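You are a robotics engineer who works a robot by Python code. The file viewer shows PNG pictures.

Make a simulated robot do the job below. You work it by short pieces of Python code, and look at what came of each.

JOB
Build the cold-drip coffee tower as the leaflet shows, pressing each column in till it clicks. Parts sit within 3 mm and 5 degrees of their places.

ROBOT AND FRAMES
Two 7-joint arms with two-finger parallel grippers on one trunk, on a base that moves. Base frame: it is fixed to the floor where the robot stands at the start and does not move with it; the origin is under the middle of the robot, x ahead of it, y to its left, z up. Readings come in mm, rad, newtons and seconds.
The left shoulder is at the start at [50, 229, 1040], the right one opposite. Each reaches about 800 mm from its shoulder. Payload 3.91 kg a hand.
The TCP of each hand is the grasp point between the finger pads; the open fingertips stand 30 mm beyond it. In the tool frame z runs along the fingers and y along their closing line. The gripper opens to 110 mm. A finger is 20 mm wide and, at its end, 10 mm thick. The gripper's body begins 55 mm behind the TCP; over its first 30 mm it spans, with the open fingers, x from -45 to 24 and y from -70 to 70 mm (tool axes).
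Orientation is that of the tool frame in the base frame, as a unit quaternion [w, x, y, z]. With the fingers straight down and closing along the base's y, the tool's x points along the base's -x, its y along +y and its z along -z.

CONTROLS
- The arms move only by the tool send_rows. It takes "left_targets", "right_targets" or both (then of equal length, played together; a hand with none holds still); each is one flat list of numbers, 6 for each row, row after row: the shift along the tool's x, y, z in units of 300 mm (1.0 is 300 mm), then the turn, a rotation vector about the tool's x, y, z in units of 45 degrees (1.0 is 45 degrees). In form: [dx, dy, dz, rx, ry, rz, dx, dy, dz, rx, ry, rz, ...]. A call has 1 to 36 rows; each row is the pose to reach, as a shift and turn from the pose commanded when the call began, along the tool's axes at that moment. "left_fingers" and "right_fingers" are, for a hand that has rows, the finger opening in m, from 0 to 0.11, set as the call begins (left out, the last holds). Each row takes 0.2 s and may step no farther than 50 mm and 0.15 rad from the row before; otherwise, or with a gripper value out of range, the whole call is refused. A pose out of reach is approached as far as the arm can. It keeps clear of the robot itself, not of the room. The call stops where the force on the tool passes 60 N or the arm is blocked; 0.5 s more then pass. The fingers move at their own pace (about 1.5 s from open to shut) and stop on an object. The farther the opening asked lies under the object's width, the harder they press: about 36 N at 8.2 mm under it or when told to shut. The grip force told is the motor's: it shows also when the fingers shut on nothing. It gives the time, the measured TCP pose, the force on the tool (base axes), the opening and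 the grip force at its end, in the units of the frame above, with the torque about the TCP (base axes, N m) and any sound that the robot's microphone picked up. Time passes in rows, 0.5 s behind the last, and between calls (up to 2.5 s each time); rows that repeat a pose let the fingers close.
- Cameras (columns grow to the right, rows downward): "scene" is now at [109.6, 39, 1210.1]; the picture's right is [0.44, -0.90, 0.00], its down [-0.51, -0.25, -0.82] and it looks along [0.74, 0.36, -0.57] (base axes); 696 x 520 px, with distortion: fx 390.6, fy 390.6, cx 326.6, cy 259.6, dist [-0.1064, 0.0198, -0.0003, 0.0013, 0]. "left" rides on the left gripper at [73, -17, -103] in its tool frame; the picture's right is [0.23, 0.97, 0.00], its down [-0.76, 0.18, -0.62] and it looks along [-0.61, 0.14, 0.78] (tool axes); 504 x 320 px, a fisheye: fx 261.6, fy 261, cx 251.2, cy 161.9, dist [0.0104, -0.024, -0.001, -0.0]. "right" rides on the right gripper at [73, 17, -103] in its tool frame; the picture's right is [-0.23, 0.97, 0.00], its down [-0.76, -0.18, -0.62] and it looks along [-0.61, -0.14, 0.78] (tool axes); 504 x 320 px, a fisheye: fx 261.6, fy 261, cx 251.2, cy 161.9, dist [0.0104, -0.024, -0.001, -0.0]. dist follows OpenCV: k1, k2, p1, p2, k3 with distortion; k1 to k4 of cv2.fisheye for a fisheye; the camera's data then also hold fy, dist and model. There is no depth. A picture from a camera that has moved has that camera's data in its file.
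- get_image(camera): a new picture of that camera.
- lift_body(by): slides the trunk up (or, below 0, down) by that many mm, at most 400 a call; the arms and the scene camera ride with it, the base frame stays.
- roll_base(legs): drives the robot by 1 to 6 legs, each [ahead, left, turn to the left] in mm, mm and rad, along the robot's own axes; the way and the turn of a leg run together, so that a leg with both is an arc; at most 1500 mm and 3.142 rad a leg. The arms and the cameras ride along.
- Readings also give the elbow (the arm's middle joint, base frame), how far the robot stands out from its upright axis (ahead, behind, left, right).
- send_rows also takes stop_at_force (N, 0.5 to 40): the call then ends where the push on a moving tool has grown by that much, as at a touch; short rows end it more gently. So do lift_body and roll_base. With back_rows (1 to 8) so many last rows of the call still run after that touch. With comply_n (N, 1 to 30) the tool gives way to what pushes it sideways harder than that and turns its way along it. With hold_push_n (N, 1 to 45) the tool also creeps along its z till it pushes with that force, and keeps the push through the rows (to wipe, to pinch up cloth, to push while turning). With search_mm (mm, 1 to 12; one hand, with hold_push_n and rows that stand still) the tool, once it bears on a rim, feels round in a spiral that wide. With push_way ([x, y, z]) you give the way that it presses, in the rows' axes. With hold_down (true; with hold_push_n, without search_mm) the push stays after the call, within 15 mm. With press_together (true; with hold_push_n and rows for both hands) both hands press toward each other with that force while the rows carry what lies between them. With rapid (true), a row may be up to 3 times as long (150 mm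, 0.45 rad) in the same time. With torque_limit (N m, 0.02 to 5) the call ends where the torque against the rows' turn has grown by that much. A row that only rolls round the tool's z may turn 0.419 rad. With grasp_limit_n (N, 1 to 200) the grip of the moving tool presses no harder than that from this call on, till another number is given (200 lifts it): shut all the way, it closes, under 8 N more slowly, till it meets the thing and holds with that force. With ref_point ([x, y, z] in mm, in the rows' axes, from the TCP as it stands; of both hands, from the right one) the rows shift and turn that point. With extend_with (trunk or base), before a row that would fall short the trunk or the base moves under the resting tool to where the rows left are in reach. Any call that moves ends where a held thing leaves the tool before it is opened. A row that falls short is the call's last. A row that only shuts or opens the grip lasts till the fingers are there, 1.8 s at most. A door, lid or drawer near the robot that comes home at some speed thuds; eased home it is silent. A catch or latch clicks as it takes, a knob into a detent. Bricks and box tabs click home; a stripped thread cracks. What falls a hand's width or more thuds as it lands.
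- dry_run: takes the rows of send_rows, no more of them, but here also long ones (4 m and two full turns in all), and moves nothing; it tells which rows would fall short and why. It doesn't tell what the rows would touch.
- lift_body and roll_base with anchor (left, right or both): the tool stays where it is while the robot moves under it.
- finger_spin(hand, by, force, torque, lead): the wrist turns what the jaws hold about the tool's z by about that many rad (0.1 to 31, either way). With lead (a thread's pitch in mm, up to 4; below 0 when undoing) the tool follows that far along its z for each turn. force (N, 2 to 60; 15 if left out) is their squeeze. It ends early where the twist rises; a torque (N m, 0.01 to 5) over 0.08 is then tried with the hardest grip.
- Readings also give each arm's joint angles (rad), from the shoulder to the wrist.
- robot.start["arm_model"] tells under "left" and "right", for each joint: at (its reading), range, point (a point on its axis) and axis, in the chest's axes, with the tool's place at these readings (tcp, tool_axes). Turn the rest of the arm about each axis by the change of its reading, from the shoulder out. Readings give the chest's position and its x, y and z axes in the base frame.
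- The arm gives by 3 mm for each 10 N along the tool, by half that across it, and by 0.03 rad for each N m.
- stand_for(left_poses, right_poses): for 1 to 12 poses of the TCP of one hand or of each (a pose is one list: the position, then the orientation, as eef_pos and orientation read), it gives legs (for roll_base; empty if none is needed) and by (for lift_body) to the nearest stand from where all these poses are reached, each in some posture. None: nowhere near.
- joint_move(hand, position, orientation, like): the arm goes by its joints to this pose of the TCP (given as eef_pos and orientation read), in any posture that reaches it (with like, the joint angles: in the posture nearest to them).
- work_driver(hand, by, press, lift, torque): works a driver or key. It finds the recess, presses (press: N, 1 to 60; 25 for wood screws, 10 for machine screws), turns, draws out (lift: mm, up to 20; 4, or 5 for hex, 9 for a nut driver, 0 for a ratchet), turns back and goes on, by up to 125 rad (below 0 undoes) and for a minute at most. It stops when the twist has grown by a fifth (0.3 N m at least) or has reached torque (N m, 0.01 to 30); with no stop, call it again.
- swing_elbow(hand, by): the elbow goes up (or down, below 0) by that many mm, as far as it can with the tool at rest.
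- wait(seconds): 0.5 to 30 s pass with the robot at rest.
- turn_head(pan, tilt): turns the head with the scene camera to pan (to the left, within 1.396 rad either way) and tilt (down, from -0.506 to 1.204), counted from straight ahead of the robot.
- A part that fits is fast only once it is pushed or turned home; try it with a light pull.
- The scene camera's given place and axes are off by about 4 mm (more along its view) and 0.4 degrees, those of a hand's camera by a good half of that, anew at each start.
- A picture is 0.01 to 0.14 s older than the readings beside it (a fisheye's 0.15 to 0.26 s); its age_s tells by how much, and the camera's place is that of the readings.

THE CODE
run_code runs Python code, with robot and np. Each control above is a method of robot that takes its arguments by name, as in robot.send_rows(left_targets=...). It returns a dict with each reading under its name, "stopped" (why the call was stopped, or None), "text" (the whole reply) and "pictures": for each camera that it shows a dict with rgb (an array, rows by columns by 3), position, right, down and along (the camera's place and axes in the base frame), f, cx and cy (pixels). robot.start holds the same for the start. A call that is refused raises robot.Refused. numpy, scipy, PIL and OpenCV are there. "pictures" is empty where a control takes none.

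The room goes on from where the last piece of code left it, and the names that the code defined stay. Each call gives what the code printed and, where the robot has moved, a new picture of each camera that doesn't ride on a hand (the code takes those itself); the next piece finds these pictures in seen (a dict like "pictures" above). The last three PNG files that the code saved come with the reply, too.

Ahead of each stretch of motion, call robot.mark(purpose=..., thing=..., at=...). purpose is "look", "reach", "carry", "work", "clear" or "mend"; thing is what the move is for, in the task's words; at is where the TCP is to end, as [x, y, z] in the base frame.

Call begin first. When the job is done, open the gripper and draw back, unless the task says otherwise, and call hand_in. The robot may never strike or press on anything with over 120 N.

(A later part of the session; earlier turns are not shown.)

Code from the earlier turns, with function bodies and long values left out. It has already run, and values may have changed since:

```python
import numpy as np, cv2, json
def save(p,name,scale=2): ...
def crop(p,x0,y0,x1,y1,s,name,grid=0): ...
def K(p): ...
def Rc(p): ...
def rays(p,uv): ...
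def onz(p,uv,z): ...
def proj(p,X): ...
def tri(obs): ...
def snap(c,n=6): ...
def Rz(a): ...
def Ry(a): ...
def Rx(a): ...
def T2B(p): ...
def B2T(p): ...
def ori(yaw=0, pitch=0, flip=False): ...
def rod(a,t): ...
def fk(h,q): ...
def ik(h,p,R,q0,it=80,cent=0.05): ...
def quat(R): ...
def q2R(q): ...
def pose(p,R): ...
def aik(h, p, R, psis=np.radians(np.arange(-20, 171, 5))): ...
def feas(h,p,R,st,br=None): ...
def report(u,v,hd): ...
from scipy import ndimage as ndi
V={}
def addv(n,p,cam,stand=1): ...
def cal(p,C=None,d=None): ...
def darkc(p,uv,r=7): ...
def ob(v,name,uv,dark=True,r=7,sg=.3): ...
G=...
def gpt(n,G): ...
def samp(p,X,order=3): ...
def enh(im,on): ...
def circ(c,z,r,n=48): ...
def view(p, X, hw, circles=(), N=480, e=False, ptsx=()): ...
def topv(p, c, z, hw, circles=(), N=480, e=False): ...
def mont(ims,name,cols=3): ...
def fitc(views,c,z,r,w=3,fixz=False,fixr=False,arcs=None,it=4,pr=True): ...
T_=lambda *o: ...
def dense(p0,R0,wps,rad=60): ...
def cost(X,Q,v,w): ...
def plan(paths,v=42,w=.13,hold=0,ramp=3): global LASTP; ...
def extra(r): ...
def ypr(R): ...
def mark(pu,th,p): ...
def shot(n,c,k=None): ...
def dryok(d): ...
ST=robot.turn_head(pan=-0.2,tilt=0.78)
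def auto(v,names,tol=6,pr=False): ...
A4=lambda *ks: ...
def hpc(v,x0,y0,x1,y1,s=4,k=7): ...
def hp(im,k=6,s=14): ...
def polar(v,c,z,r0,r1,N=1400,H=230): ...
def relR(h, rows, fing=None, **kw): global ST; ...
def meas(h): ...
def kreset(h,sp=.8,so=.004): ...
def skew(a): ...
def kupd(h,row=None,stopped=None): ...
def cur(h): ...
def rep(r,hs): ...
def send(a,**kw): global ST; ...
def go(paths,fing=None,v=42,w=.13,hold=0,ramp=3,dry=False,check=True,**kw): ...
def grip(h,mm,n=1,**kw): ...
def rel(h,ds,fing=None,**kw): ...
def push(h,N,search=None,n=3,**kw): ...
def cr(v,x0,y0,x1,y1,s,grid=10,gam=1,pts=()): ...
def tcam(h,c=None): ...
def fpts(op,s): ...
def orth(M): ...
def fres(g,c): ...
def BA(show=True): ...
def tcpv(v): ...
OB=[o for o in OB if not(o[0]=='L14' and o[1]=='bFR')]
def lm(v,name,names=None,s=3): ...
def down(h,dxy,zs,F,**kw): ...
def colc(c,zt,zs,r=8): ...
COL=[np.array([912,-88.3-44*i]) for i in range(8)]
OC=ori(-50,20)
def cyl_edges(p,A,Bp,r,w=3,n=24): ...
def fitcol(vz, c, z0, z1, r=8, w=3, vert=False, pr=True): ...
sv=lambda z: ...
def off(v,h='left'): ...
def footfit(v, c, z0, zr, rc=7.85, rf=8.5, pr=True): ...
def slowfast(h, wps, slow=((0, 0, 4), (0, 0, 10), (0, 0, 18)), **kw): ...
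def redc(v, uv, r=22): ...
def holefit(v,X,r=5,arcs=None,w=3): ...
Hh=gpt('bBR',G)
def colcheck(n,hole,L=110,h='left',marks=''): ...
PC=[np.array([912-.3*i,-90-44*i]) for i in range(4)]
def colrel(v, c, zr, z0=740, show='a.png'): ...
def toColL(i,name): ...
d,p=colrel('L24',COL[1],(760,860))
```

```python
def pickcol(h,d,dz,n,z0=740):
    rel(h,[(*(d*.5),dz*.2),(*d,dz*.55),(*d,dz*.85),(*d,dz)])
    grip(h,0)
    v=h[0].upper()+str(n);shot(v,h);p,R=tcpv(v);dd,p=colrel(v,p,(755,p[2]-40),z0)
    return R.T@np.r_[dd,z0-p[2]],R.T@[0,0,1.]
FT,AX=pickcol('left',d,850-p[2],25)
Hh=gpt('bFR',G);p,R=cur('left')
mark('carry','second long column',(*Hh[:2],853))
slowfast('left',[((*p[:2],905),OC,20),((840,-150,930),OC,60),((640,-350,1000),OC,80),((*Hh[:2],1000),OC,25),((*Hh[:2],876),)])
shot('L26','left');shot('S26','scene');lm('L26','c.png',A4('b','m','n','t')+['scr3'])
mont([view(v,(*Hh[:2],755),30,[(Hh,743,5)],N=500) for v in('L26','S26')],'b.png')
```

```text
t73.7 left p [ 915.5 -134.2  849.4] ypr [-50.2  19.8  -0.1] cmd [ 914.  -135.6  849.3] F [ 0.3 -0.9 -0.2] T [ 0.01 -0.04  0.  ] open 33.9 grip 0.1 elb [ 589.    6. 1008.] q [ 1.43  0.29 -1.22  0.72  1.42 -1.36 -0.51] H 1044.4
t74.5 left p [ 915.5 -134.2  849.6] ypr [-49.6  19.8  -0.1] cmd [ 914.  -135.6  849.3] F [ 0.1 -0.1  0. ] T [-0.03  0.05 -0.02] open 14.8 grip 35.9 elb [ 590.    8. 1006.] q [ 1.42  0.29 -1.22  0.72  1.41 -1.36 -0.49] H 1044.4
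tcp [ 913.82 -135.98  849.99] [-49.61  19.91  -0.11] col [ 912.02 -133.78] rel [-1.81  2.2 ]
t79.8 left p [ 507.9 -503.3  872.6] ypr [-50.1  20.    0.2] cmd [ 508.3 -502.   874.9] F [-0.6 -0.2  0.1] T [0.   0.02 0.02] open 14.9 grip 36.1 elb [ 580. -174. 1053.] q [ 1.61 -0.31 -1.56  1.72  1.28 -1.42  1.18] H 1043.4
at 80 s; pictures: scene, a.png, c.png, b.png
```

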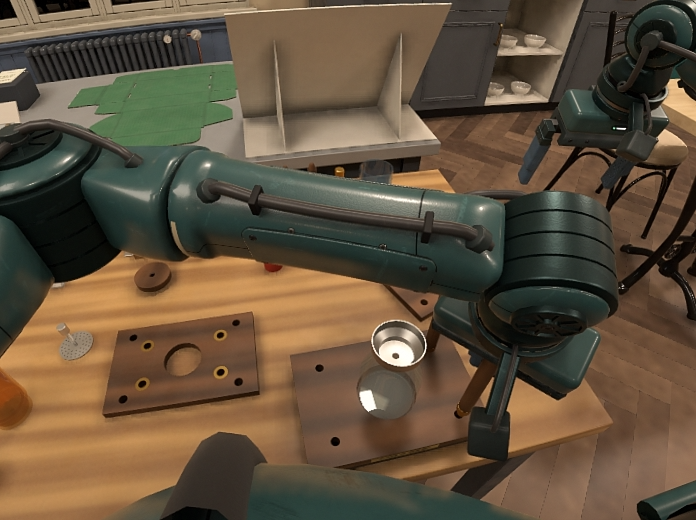

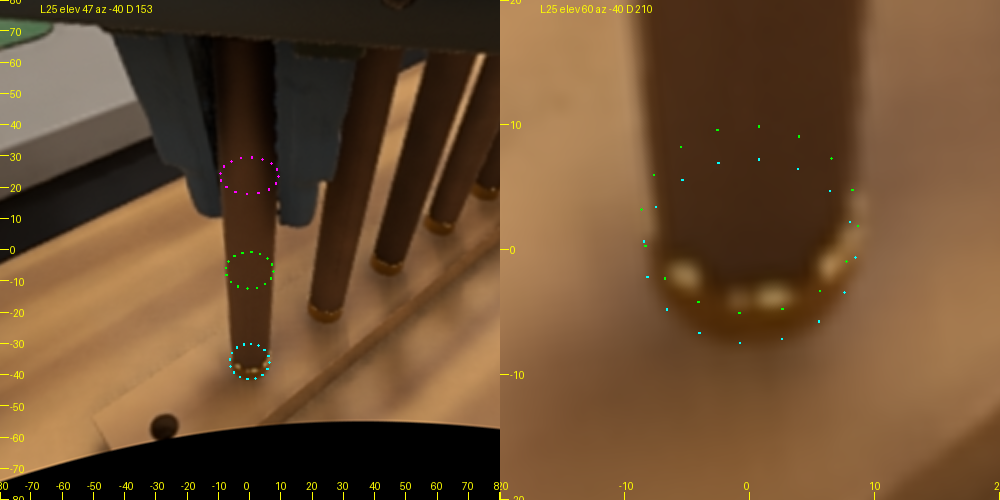

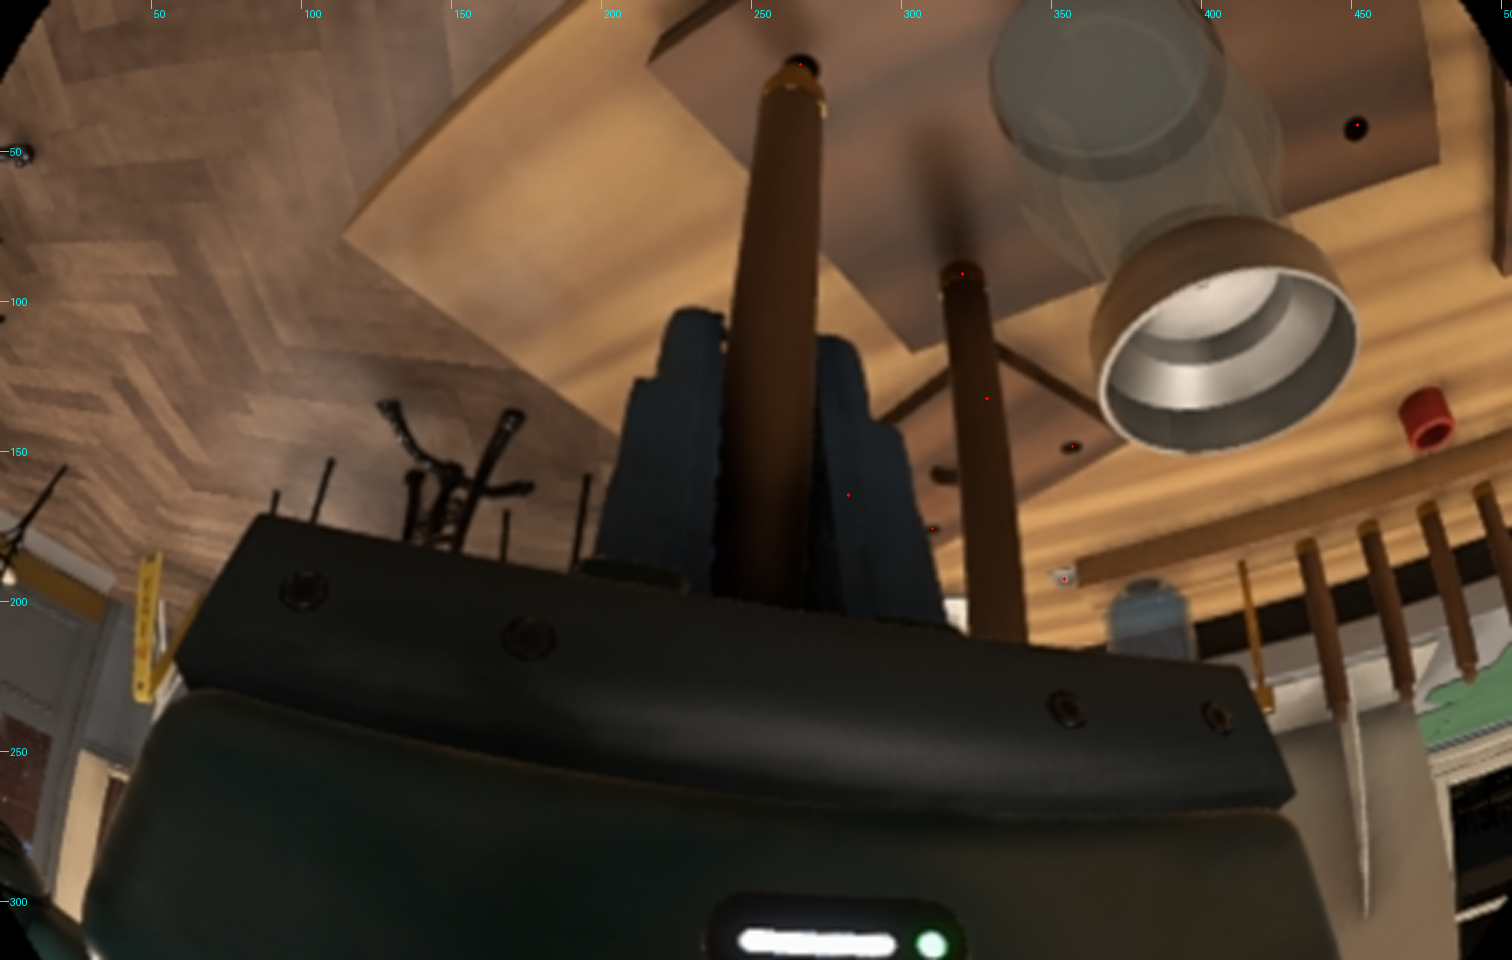

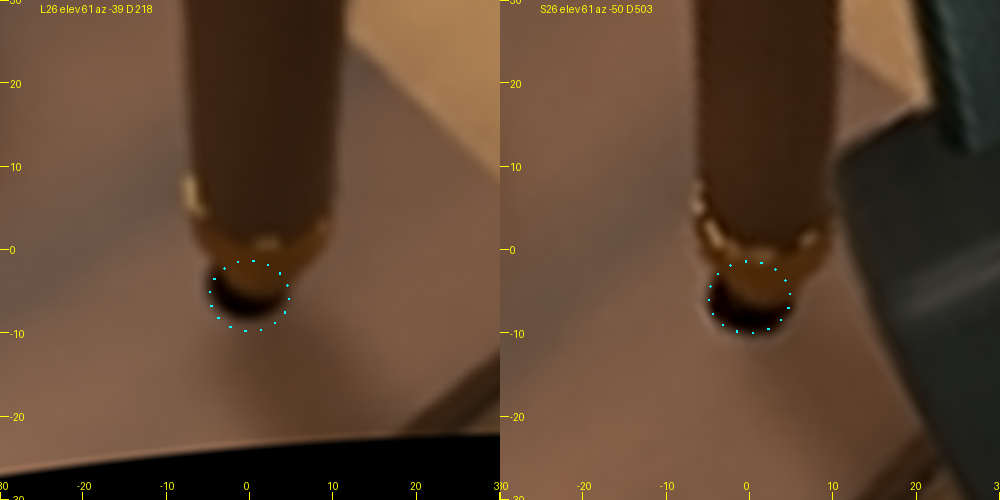

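```python
def hovercol(n,hole,marks,smarks='',h='left',g=(1.2,-1)):
    v=h[0].upper()+str(n);s='S%s'%n;Hh=gpt(hole,G)
    OB.append((v,hole,holefit(v,Hh+[*g,0],arcs=[(-180,-90),(90,180)]),.3));auto(v,marks)
    if smarks:auto(s,smarks)
    BA(False);p,R=tcpv(v);Hh=gpt(hole,G);F=p+R@FT;zf=F[2]
    x=footfit(v,F,zf,(zf+12,zf+50));print(p,ypr(R),V[v]['d'],'axis',R@AX*57.3,'foot above',zf-Hh[2],'to hole',Hh[:2]-x)
    mont([view(k,Hh+[0,0,10],20,[(Hh,Hh[2],5),(x,zf,8.5),(x,zf-10,4.8),(x,zf-13,3)],N=500) for k in(v,s)],'b.png')
    return Hh[:2]-x,zf-Hh[2]
d,hz=hovercol(26,'bFR','bBL tBL tBR','bBL bFL mBL mBR mFR mFL nBL nBR nFR nFL')
```

```text
skip L26 tBR [-6.44  2.  ]
foot [ 505.95 -501.18] r 7.88 med 0.05
[ 507.3  -503.26  873.54] [-50.14  20.09   0.15] [ 0.27 -1.09 -0.95  0.35 -0.5   1.46] axis [-0.3  -0.02 57.3 ] foot above 20.036462010053015 to hole [ 2.34 -0.39]
at 80 s; pictures: b.png
```

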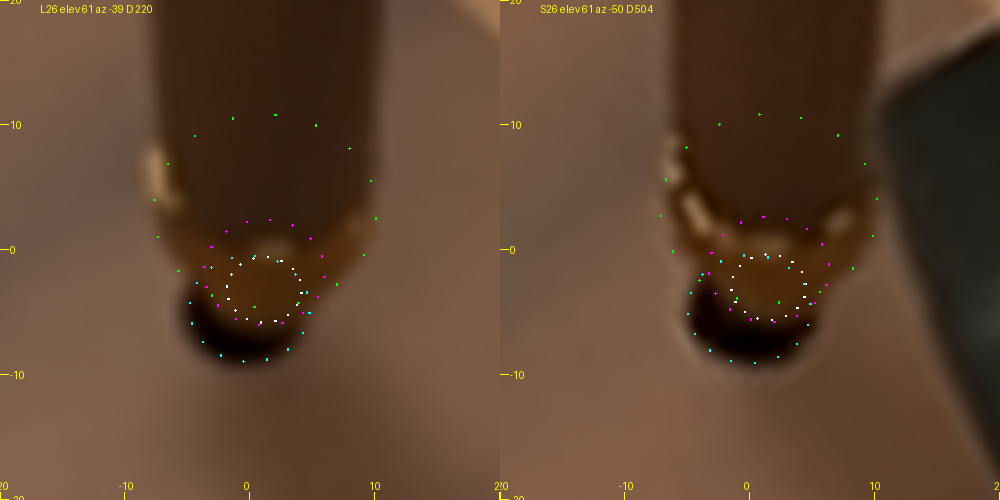

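```python
def seat(h,d,hz,name):
    p,R=cur(h);mark('work',name,p+[d[0],d[1],-hz])
    zs=[z for z in(1.5,4,7,10) if z<hz-14]+list(np.arange(hz-13,hz+8,2))
    r=down(h,d,zs,10)
    if 'heard' in r['text']:
        r=rel(h,[(0,0,1.2)]*3);print('pull',B2T(r[h+'_mean force']))
seat('left',(2.3,-.2),hz,'second long column')
colcheck(27,'bFR',marks='bBL tBL')
```

```text
t83.1 left p [ 511.2 -504.7  853. ] ypr [-50.1  20.    0.2] cmd [ 511.2 -504.7  853. ] F [ 2.6 -1.   0.5] T [-0.06 -0.01  0.03] open 14.9 grip 35.7 elb [ 579. -177. 1052.] q [ 1.58 -0.31 -1.62  1.72  1.25 -1.38  1.18] H 1044.2
   ! ['heard: snap', "stopped in row 13 (left hand): the force on the tool changed by as much as was asked; the commanded pose now lies on the row's line, as far along as the tool got"]
t83.7 left p [ 511.3 -504.7  853. ] ypr [-50.1  20.    0.2] cmd [ 511.2 -504.7  854. ] F [ 3.8 -2.6 -3.4] T [-0.12  0.02 -0.02] open 14.9 grip 35.6 elb [ 580. -173. 1044.] q [ 1.58 -0.3  -1.62  1.72  1.25 -1.38  1.18] H 1044.2
pull [ 2.56 -4.16 -3.7 ]
foot [ 510.54 -503.13] r 8.08 med 0.08
[ 510.19 -503.55  853.37] [-50.04  20.15   0.  ] foot above -0.17186378545954994 to hole [-2.28  1.53]
at 84 s; pictures: scene, b.png
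```

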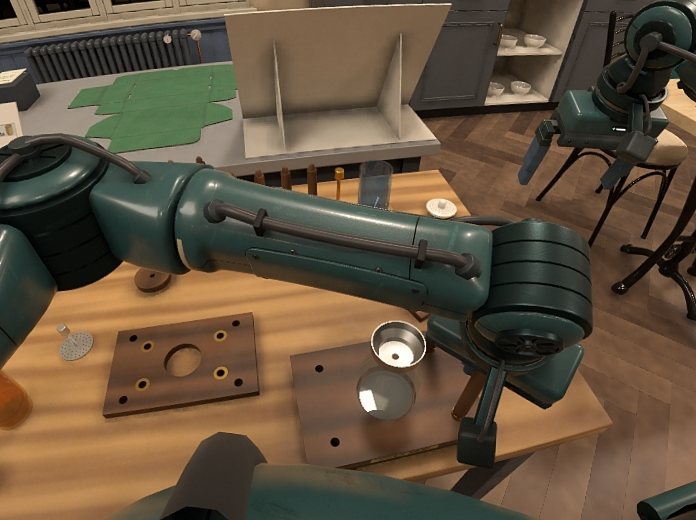

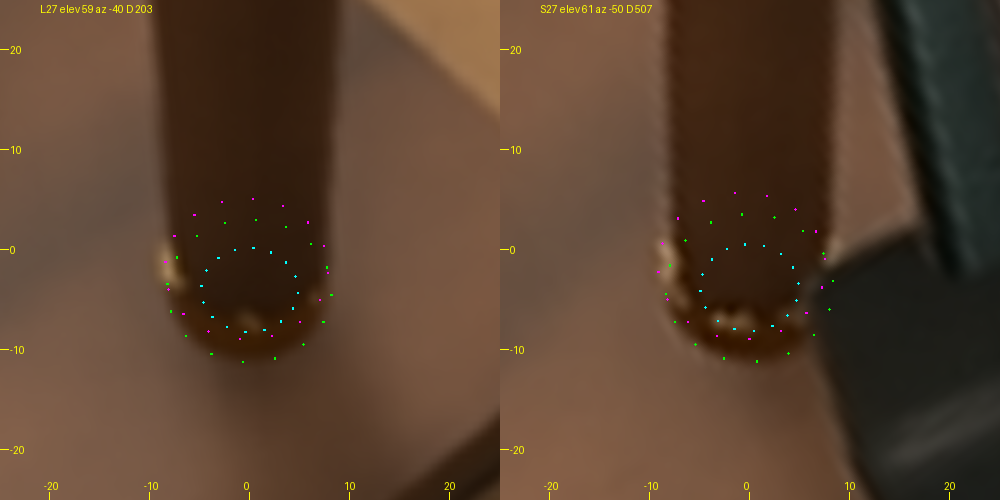

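```python
toColL(2,'third long column')
shot('L28','left');shot('S28','scene');auto('L28','tBL tBR');BA(False)
d,p=colrel('L28',COL[2],(760,860))
```

```text
t84.7 left p [ 511.3 -504.7  852.9] ypr [-50.1  20.    0.2] cmd [ 511.2 -504.7  854. ] F [0.  0.9 0.6] T [-0.    0.01 -0.05] open 34.1 grip 0.0 elb [ 579. -174. 1047.] q [ 1.58 -0.31 -1.62  1.72  1.25 -1.38  1.18] H 1044.3
t89.2 left p [ 911.2 -175.5  868.2] ypr [-50.1  20.    0.2] cmd [ 911.2 -176.9  868.1] F [-0.5 -1.1  0.1] T [-0.    0.01 -0.02] open 34.1 grip 0.1 elb [ 593.   -6. 1026.] q [ 1.5   0.24 -1.36  0.73  1.51 -1.33 -0.41] H 1044.3
tcp [ 911.74 -176.03  867.72] [-50.22  20.13   0.06] col [ 912.3  -178.09] rel [ 0.56 -2.07]
at 89 s; pictures: scene, a.png
```

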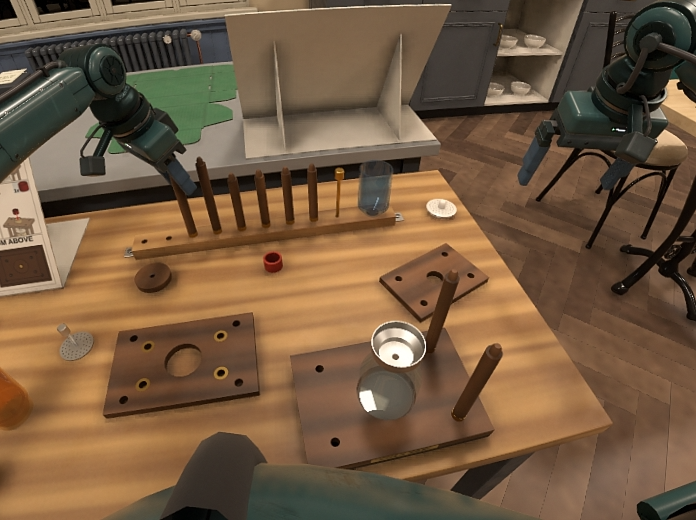

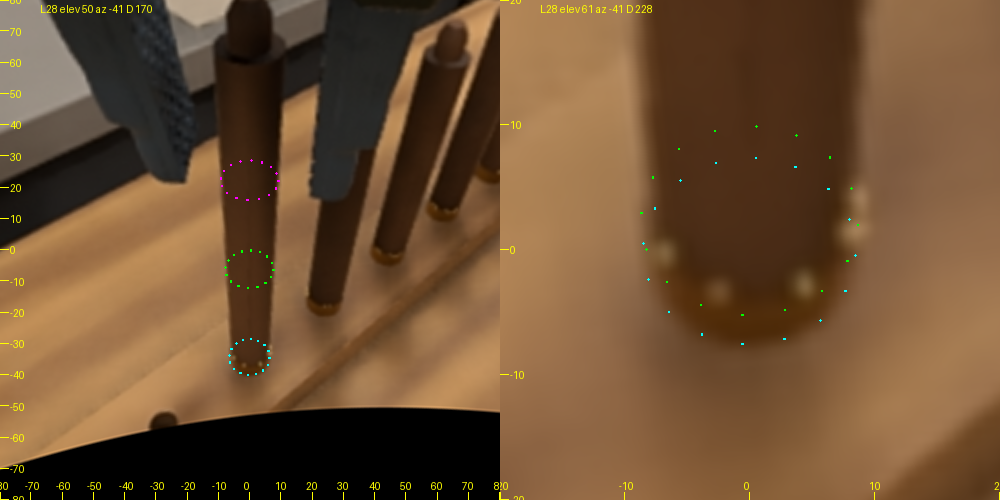

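```python
FT,AX=pickcol('left',np.array([-.2,-1.]),850-p[2],29)
Hh=gpt('bBL',G);p,R=cur('left');t=Hh[:2]-(OC@FT)[:2]+[1,.7]
mark('carry','third long column',(*t,853))
slowfast('left',[((*p[:2],905),OC,20),((*t,905),OC,20),((*t,877),)])
shot('L30','left');shot('S30','scene');lm('L30','c.png',A4('b','m','n','t')+['scr3'],2)
mont([view(v,(*Hh[:2],755),30,[(Hh,743,5)],N=400) for v in('L30','S30')],'b.png')
```

```text
t90.5 left p [ 911.5 -176.5  849.7] ypr [-50.1  20.    0.2] cmd [ 911.2 -177.5  850.2] F [0.5 0.6 0.2] T [ 0.02 -0.01 -0.01] open 34.1 grip 0.0 elb [ 594.   -8. 1017.] q [ 1.47  0.24 -1.36  0.74  1.5  -1.3  -0.41] H 1044.3
t91.2 left p [ 911.6 -176.6  849.6] ypr [-50.1  20.    0.2] cmd [ 911.2 -177.5  850.2] F [-0.7  0.3  0. ] T [-0.01  0.02  0.01] open 14.6 grip 35.4 elb [ 594.   -8. 1017.] q [ 1.47  0.24 -1.36  0.74  1.5  -1.3  -0.41] H 1044.3
tcp [ 911.32 -176.36  850.7 ] [-50.06  20.11   0.05] col [ 912.78 -177.73] rel [ 1.46 -1.37]
t94.8 left p [ 604.3 -348.2  878.6] ypr [-50.1  20.    0.2] cmd [ 603.5 -348.7  877.4] F [-0.4 -0.5 -0.8] T [ 0.01 -0.01  0.03] open 14.7 grip 36.2 elb [ 593.    1. 1029.] q [ 1.52  0.26 -1.48  2.02  1.3  -1.44  0.87] H 1040.4
at 95 s; pictures: scene, a.png, c.png, b.png
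```

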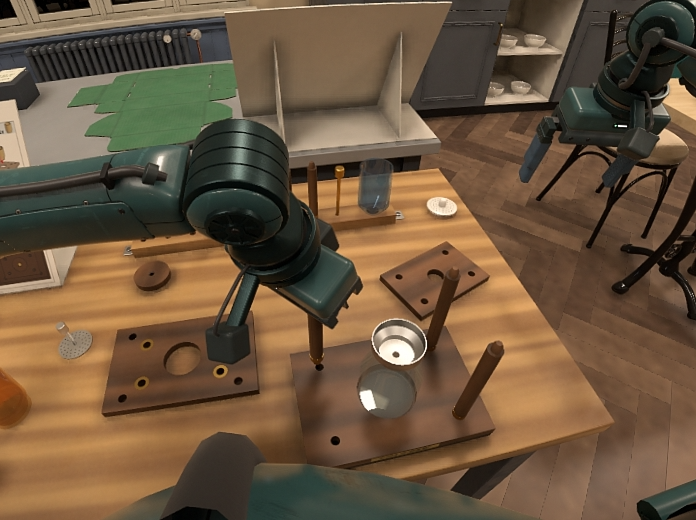

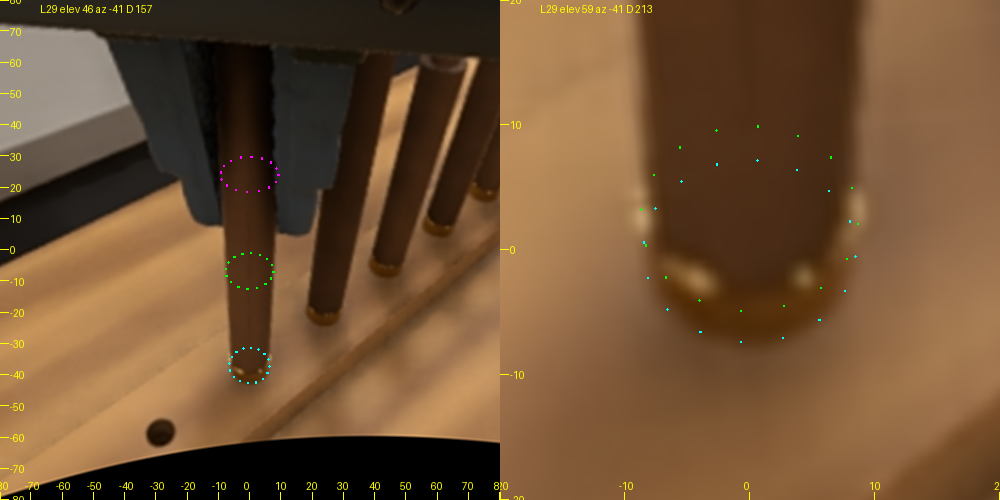

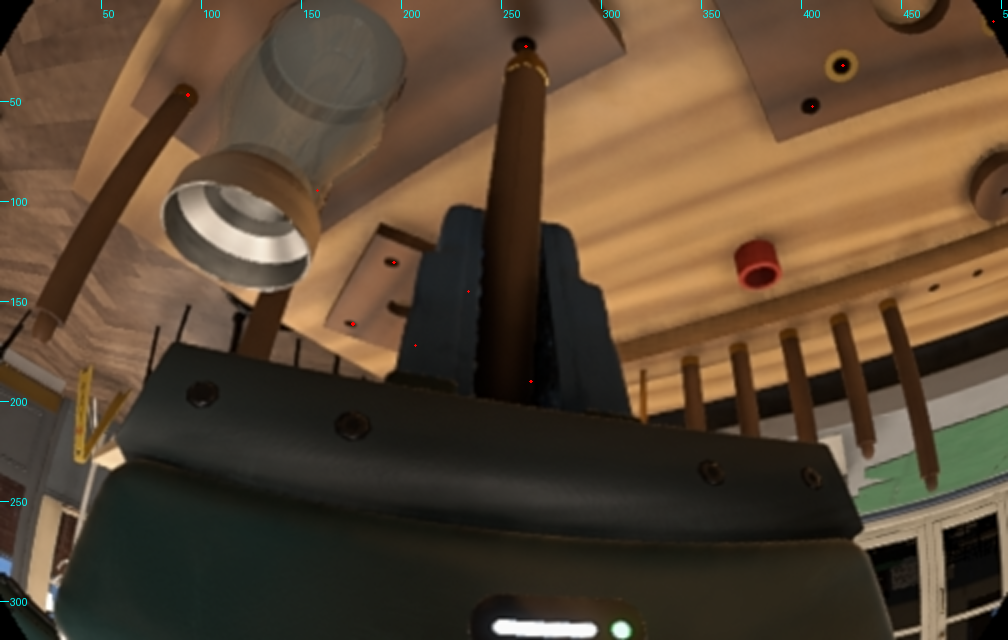

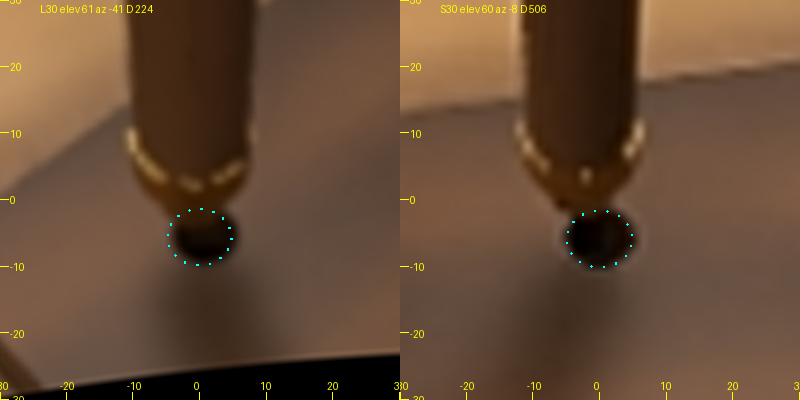

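```python
d,hz=hovercol(30,'bBL','mBR nBR tFL tFR','bFL mBL mBR mFR mFL nBL nFL tFL tBL tFR',g=(0,-.5))
x=fitcol({'L30':(780,820),'S30':(775,815)},Hh[:2]-d,765,900,vert=True);d2=gpt('bBL',G)[:2]-x[:2];print(d,d2)
if np.linalg.norm(d-d2)<1.5: seat('left',(d+d2)/2,hz,'third long column')
```

```text
foot [ 604.72 -349.28] r 7.97 med 0.07
[ 603.19 -348.02  878.24] [-50.02  20.1    0.08] [ 0.45 -0.23  0.21 -0.31  2.3   0.23] axis [-0.01 -0.03 57.3 ] foot above 23.94319296486367 to hole [-1.14 -1.61]
col [ 603.38 -348.13  603.38 -348.14    7.88] n 196 med 0.01
[-1.14 -1.61] [ 0.19 -2.75]
at 95 s; pictures: b.png
```

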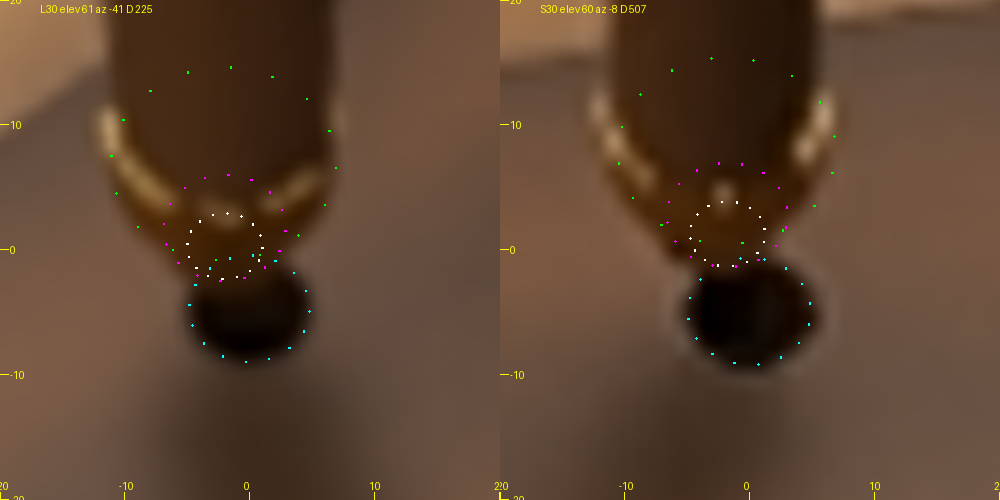

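```python
seat('left',(-.2,-2.4),hz+1,'third long column')
```

```text
t98.4 left p [ 603.4 -350.4  854. ] ypr [-50.1  20.2   0. ] cmd [ 603.4 -350.4  854. ] F [0.6 1.  0.8] T [-0.11 -0.06  0.04] open 14.7 grip 35.9 elb [ 593.   -1. 1016.] q [ 1.48  0.26 -1.52  2.01  1.23 -1.41  0.88] H 1040.3
   ! ['heard: snap', "stopped in row 15 (left hand): the force on the tool changed by as much as was asked; the commanded pose now lies on the row's line, as far along as the tool got"]
t99.1 left p [ 603.3 -350.4  854. ] ypr [-50.1  20.4   0.1] cmd [ 603.4 -350.4  854.8] F [ 2.3  0.7 -2.5] T [-0.13 -0.1  -0.02] open 14.7 grip 36.5 elb [ 593.   -1. 1016.] q [ 1.48  0.26 -1.52  2.02  1.23 -1.41  0.88] H 1040.4
pull [ 2.06 -0.33 -2.45]
at 99 s; pictures: scene
```

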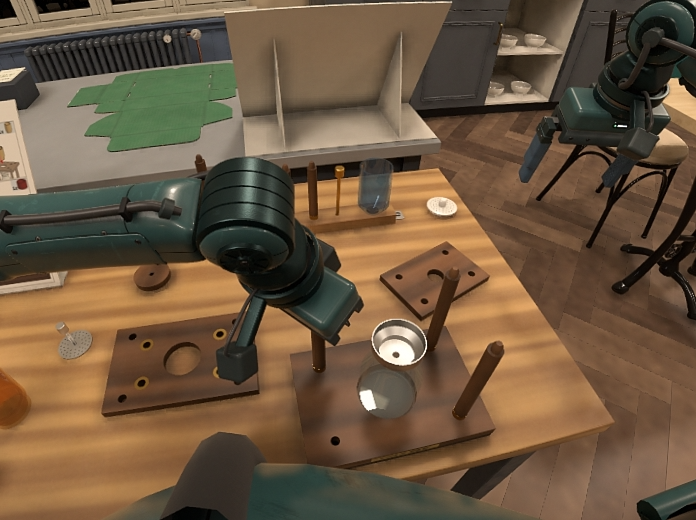

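```python
PC[3]=np.array([911.8,-222.6])
toColL(3,'fourth long column')
shot('L31','left');shot('S31','scene')
d,p=colrel('L31',COL[3],(760,860),show='b.png')
assert np.linalg.norm(d)<5
FT,AX=pickcol('left',d*.7,850-p[2],32)
Hh=gpt('bFL',G);p,R=cur('left')
for y in(-50,-65):go(dict(left=[((*p[:2],905),OC,20),((540,-245,905),ori(y,20),80),((*Hh[:2],905),None,20),((*Hh[:2],850),)]),dry=True)
```

```text
t99.9 left p [ 602.5 -350.5  854.5] ypr [-50.1  19.9  -0.4] cmd [ 603.4 -350.4  854.8] F [-0.1 -0.6 -0.5] T [ 0.01  0.01 -0.02] open 34.0 grip 0.2 elb [ 593.   -1. 1016.] q [ 1.48  0.26 -1.51  2.01  1.24 -1.41  0.88] H 1040.4
t103.4 left p [ 911.  -222.1  867.8] ypr [-50.1  19.9  -0.4] cmd [ 911.5 -222.4  867.9] F [ 0.1  0.2 -0.7] T [-0.    0.01  0.02] open 34.0 grip 0.1 elb [ 599.  -46. 1024.] q [ 1.5   0.12 -1.32  0.66  1.47 -1.34 -0.38] H 1040.0
tcp [ 910.6  -223.09  869.45] [-49.93  20.02  -0.25] col [ 912.27 -222.19] rel [1.67 0.9 ]
t104.6 left p [ 912.4 -223.3  846.9] ypr [-50.1  19.9  -0.4] cmd [ 912.6 -222.2  847.9] F [ 0.   0.  -0.8] T [-0.01  0.01 -0.01] open 34.0 grip 0.0 elb [ 597.  -46. 1016.] q [ 1.47  0.11 -1.32  0.63  1.45 -1.31 -0.39] H 1040.0
t105.3 left p [ 912.4 -223.   846.8] ypr [-50.1  19.8  -0.2] cmd [ 912.6 -222.2  847.9] F [0.1 0.1 0.1] T [-0.   -0.02  0.01] open 14.8 grip 35.7 elb [ 597.  -46. 1016.] q [ 1.47  0.11 -1.32  0.63  1.45 -1.31 -0.39] H 1040.0
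tcp [ 912.24 -222.96  847.85] [-49.97  19.96  -0.21] col [ 911.44 -222.06] rel [-0.81  0.9 ]
17 rows: every row is in reach
17 rows: every row is in reach
at 105 s; pictures: scene, b.png, a.png
```

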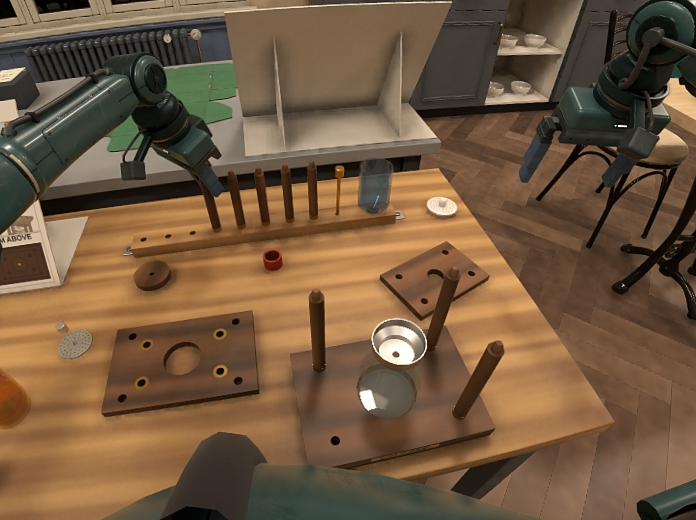

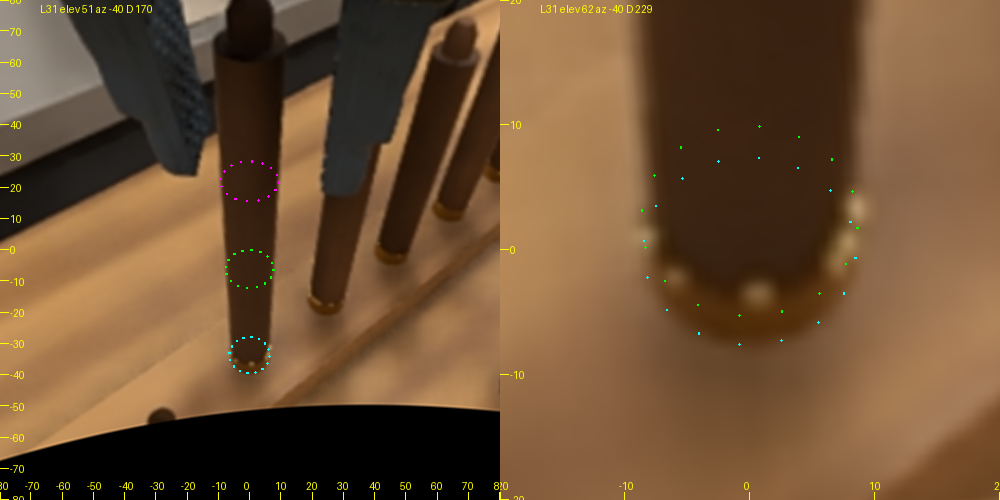

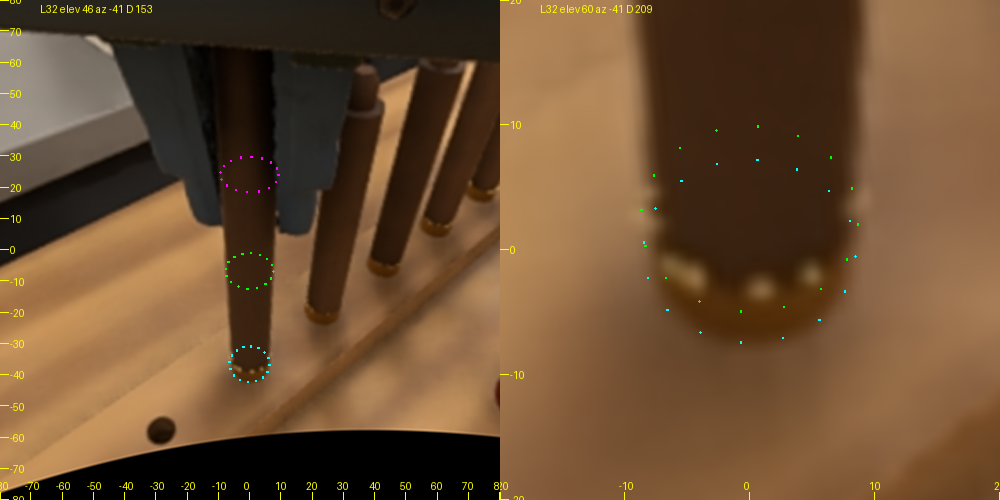

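```python
t=Hh[:2]-(OC@FT)[:2]
mark('carry','fourth long column',(*t,851))
slowfast('left',[((*p[:2],905),OC,20),((540,-245,905),OC,80),((*t,905),OC,20),((*t,875),)])
shot('L33','left');shot('S33','scene');lm('L33','c.png',A4('b','m','n','t')+['scr3','lidh'],2)
mont([view(v,(*Hh[:2],755),30,[(Hh,743,5)],N=400) for v in('L33','S33')],'b.png')
```

```text
t109.6 left p [ 509.1 -353.9  873.3] ypr [-50.   20.   -0.2] cmd [ 508.2 -352.8  874.6] F [-0.4  0.2  0.4] T [0.02 0.01 0.02] open 14.8 grip 36.3 elb [ 596.  -34. 1027.] q [ 1.51  0.15 -1.49  2.25  1.24 -1.54  1.21] H 1042.1
at 110 s; pictures: scene, c.png, b.png
```

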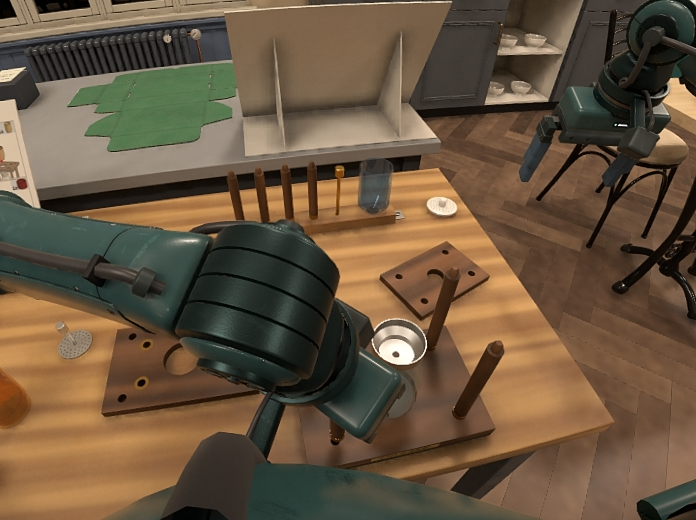

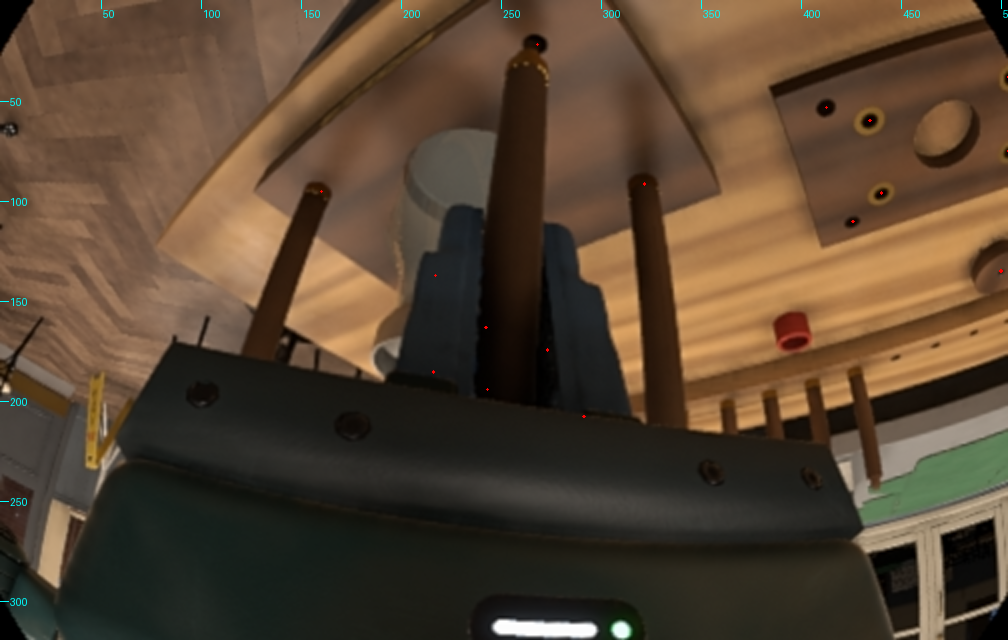

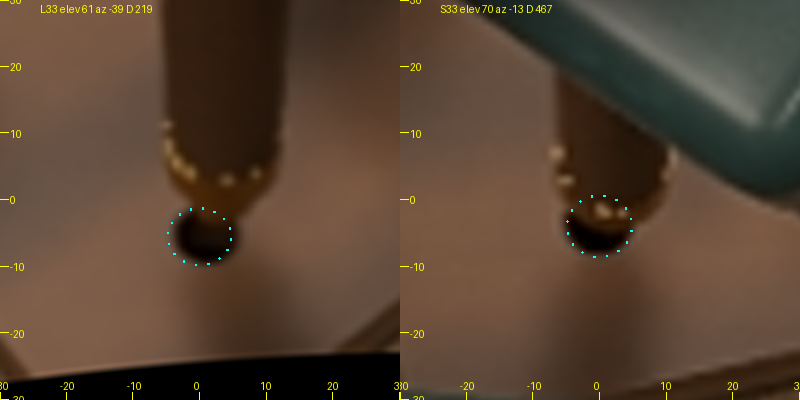

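```python
d,hz=hovercol(33,'bFL','mBR nBR mFR nFR','mBL mFL nBL nFL tFL tBL tFR tBR',g=(0,-.5))
x=fitcol({'L33':(780,820),'S33':(772,785)},Hh[:2]-d,765,900,vert=True);d2=gpt('bFL',G)[:2]-x[:2];print(d,d2)
```

```text
foot [ 506.63 -353.46] r 7.83 med 0.11
[ 507.3  -354.41  873.73] [-49.96  19.98  -0.1 ] [ 1.03 -0.48  0.74  0.05  0.43 -0.81] axis [-0.09 -0.05 57.3 ] foot above 22.178945920559045 to hole [0.76 2.08]
col [ 506.62 -353.45  506.62 -353.45    7.81] n 189 med 0.01
[0.76 2.08] [0.77 2.07]
at 110 s; pictures: b.png
```

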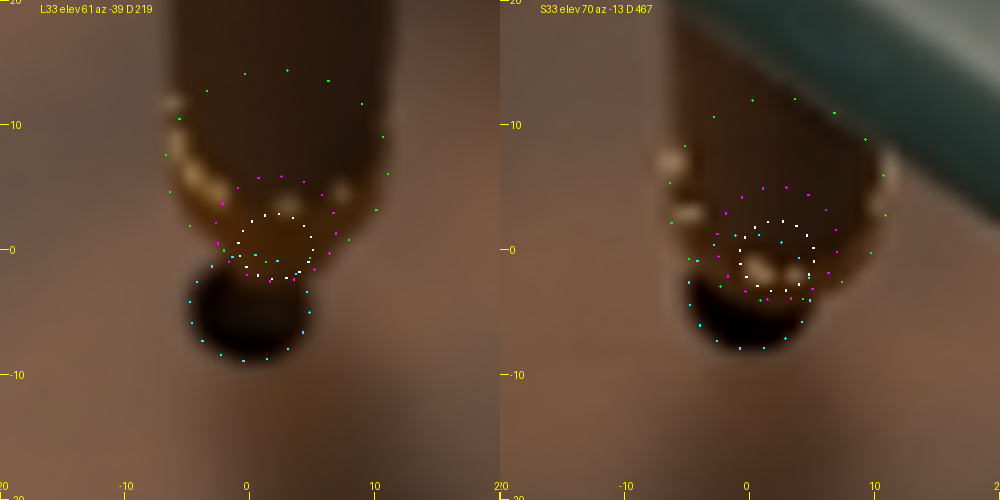

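```python
seat('left',d,hz+1,'fourth long column')
def edges(k,views,a,b):
    g=G[k];Rr=Rz(g[3]);out=[]
    for ax,sg,dd,ln in((0,1,a,b),(0,-1,a,b),(1,1,b,a),(1,-1,b,a)):
        row=[]
        for v in views:
            t=np.linspace(dd-4,dd+4,81);s=np.linspace(-.8*ln,.8*ln,30);T,S=np.meshgrid(t,s);L=np.zeros(T.shape+(3,));L[...,ax]=sg*T;L[...,1-ax]=S
            I=np.median(samp(V[v],L@Rr.T+g[:3]),0);row.append(t[np.linalg.norm(np.gradient(ndi.gaussian_filter1d(I,3,axis=0),axis=0),axis=1).argmax()])
        print(k,'uv'[ax],sg,np.round(row,1))
edges('m',['S2','S5','S15','R2','L17'],63,97);edges('t',['S0','S5','S15','L19'],50,75)
fitc(['S2','S5','R2','L17','L33'],G['m'],G['m'][2],25.7,w=1.5,fixz=True);fitc(['S0','S5','R2'],G['t'],G['t'][2],14,w=2,fixz=True);print(G['m'],G['t'])
for n in('mFR','nFR','tFL','bBL'):fitc(['S5','R2','L17','L18'],gpt(n,G),gpt(n,G)[2],5,w=2,fixz=True)
mont([topv('S5',G['m'],G['m'][2],110,N=700),topv('S5',G['t'],G['t'][2],110,N=700)],'a.png')
```

```text
t111.9 left p [ 508.7 -350.8  862.3] ypr [-50.3  19.9   0.2] cmd [ 508.7 -350.8  862.3] F [-0.7 -0.2  1.8] T [ 0.   -0.01 -0.03] open 14.8 grip 35.8 elb [ 595.  -32. 1017.] q [ 1.49  0.16 -1.52  2.26  1.21 -1.53  1.21] H 1041.8
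   ! ["stopped in row 9 (left hand): the force on the tool changed by as much as was asked; the commanded pose now lies on the row's line, as far along as the tool got"]
m u 1 [64.9 64.7 64.8 64.8 64.5]
m u -1 [65.  65.  65.2 65.2 65.1]
m v 1 [100.1 100.  100.1 100.2  93. ]
m v -1 [100.3  99.6  99.6 100.2 100.3]
t u 1 [49.  49.6 49.5 49.9]
t u -1 [51.  50.2 50.1 51.2]
t v 1 [75.1 75.  74.9 75.6]
t v -1 [75.1 75.3 75.  73.6]
circle ['S2', 'S5', 'R2', 'L17', 'L33'] [ 659.52 -170.26  730.48   25.73] n 357 med 0.28
circle ['S0', 'S5', 'R2'] [ 735.49 -565.96  730.55   13.55] n 204 med 0.42
[ 659.62 -170.07  730.48   -0.01] [ 735.64 -565.93  730.55    0.38]
circle ['S5', 'R2', 'L17', 'L18'] [ 610.92 -244.79  730.48    5.27] n 160 med 0.22
circle ['S5', 'R2', 'L17', 'L18'] [ 629.25 -221.53  730.48    4.73] n 55 med 0.12
circle ['S5', 'R2', 'L17', 'L18'] [ 688.49 -528.67  730.55    5.13] n 252 med 0.36
circle ['S5', 'R2', 'L17', 'L18'] [ 603.61 -350.96  743.7     4.94] n 137 med 0.29
at 112 s; pictures: scene, a.png
```

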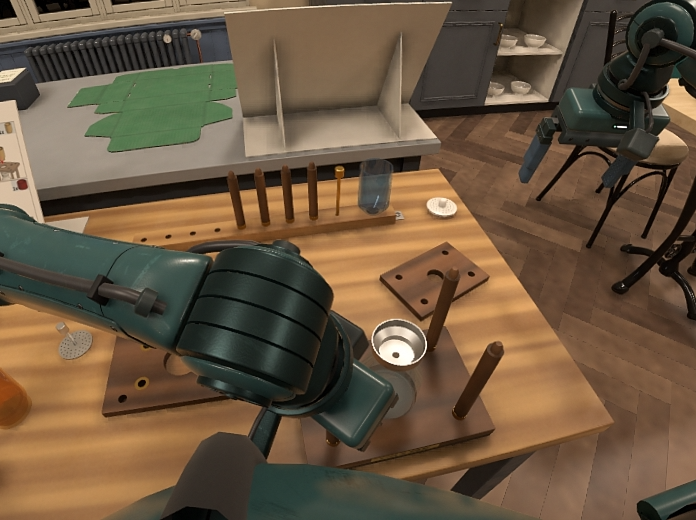

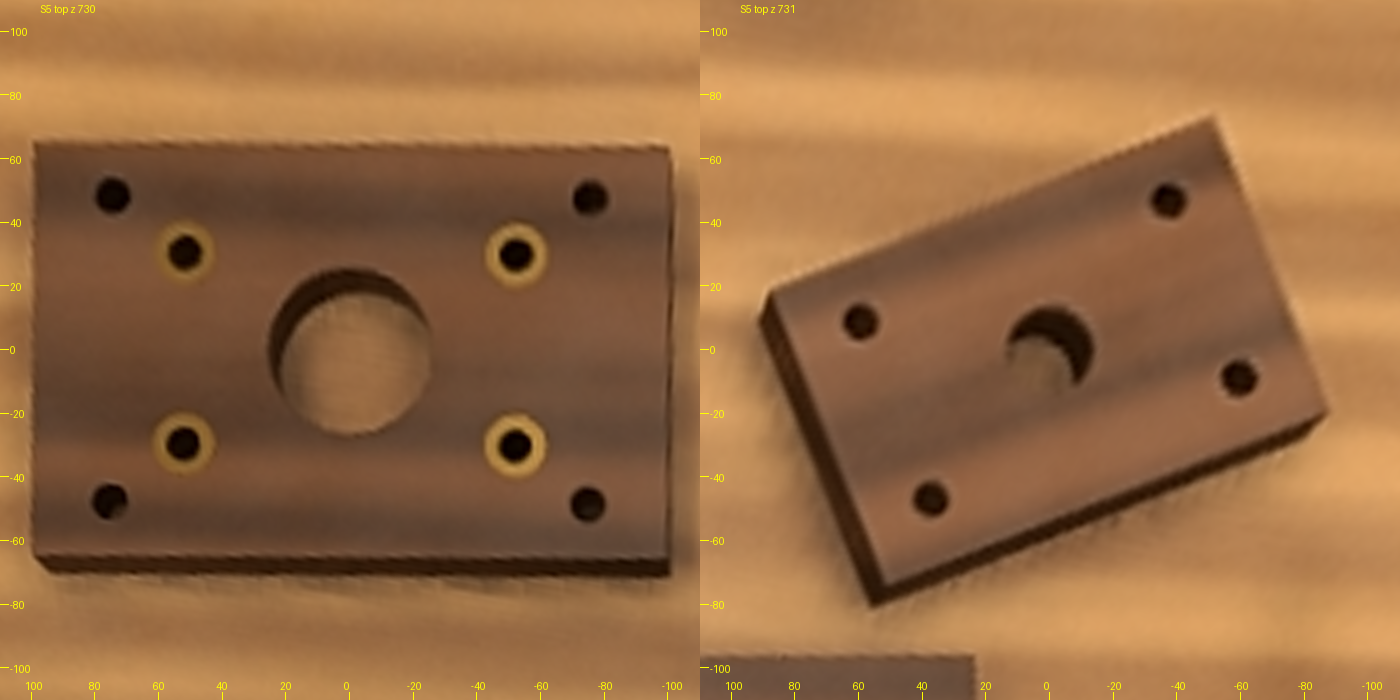

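```python
shot('L34','left');shot('S34','scene');auto('L34','mBR nBR mFR nFR');auto('S34','mBL mFL nBL nFL tFL tBL tFR tBR');BA(False)
p,R=tcpv('L34');Hh=gpt('bFL',G);F=p+R@FT;zf=F[2];x=footfit('L34',F,zf,(zf+12,zf+50));print(p,ypr(R),zf-Hh[2],Hh[:2]-x)
mont([view(k,Hh+[0,0,10],20,[(Hh,Hh[2],5),(x,zf,8.5),(x,zf+6,8.5)],N=500,e=True) for k in('L34','S34')],'b.png')
```

```text
foot [ 506.39 -349.33] r 7.84 med 0.07
[ 506.89 -350.53  862.58] [-50.01  19.93   0.15] 10.956647326631241 [ 0.96 -2.06]
at 112 s; pictures: b.png
```

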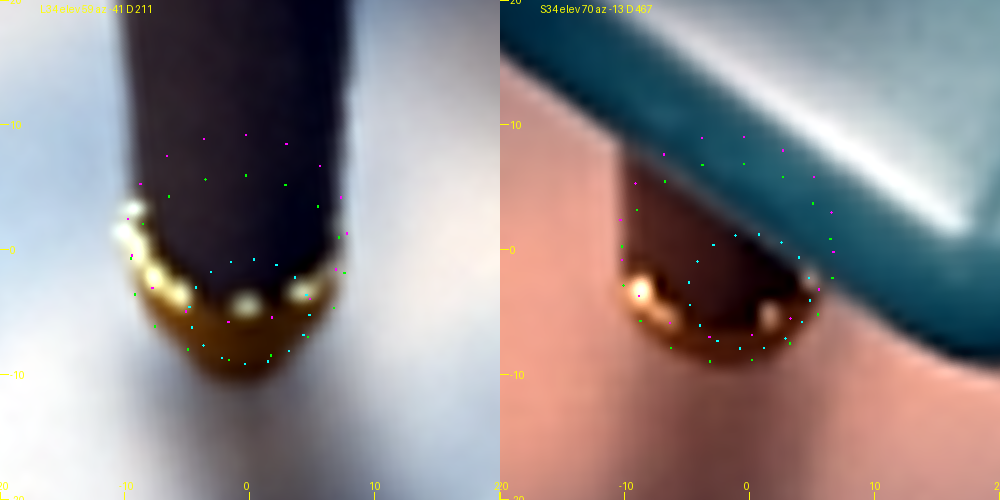

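```python
r=rel('left',[(0,0,1.2),(.7,-1.3,1.2)]+[(.7,-1.3,-z) for z in np.arange(0,20,2)],stop_at_force=10)
if 'heard' in r['text']:
    r=rel('left',[(0,0,1.2)]*3);print('pull',B2T(r['left_mean force']))
```

```text
t114.8 left p [ 508.6 -352.   849.3] ypr [-50.1  20.    0.2] cmd [ 508.6 -352.   849.3] F [1.1 0.  0.1] T [-0.05  0.01 -0.03] open 14.8 grip 36.4 elb [ 596.  -31. 1012.] q [ 1.47  0.16 -1.55  2.25  1.17 -1.51  1.21] H 1041.8
   ! ['heard: snap', "stopped in row 12 (left hand): the force on the tool changed by as much as was asked; the commanded pose now lies on the row's line, as far along as the tool got"]
t115.4 left p [ 508.5 -351.9  849.3] ypr [-50.2  20.    0.1] cmd [ 508.6 -352.   850.1] F [ 1.3 -2.5 -2.2] T [-0.13 -0.   -0.02] open 14.8 grip 35.7 elb [ 594.  -31. 1008.] q [ 1.47  0.16 -1.55  2.26  1.17 -1.51  1.21] H 1041.9
pull [ 1.57 -3.35 -2.32]
at 115 s; pictures: scene
```

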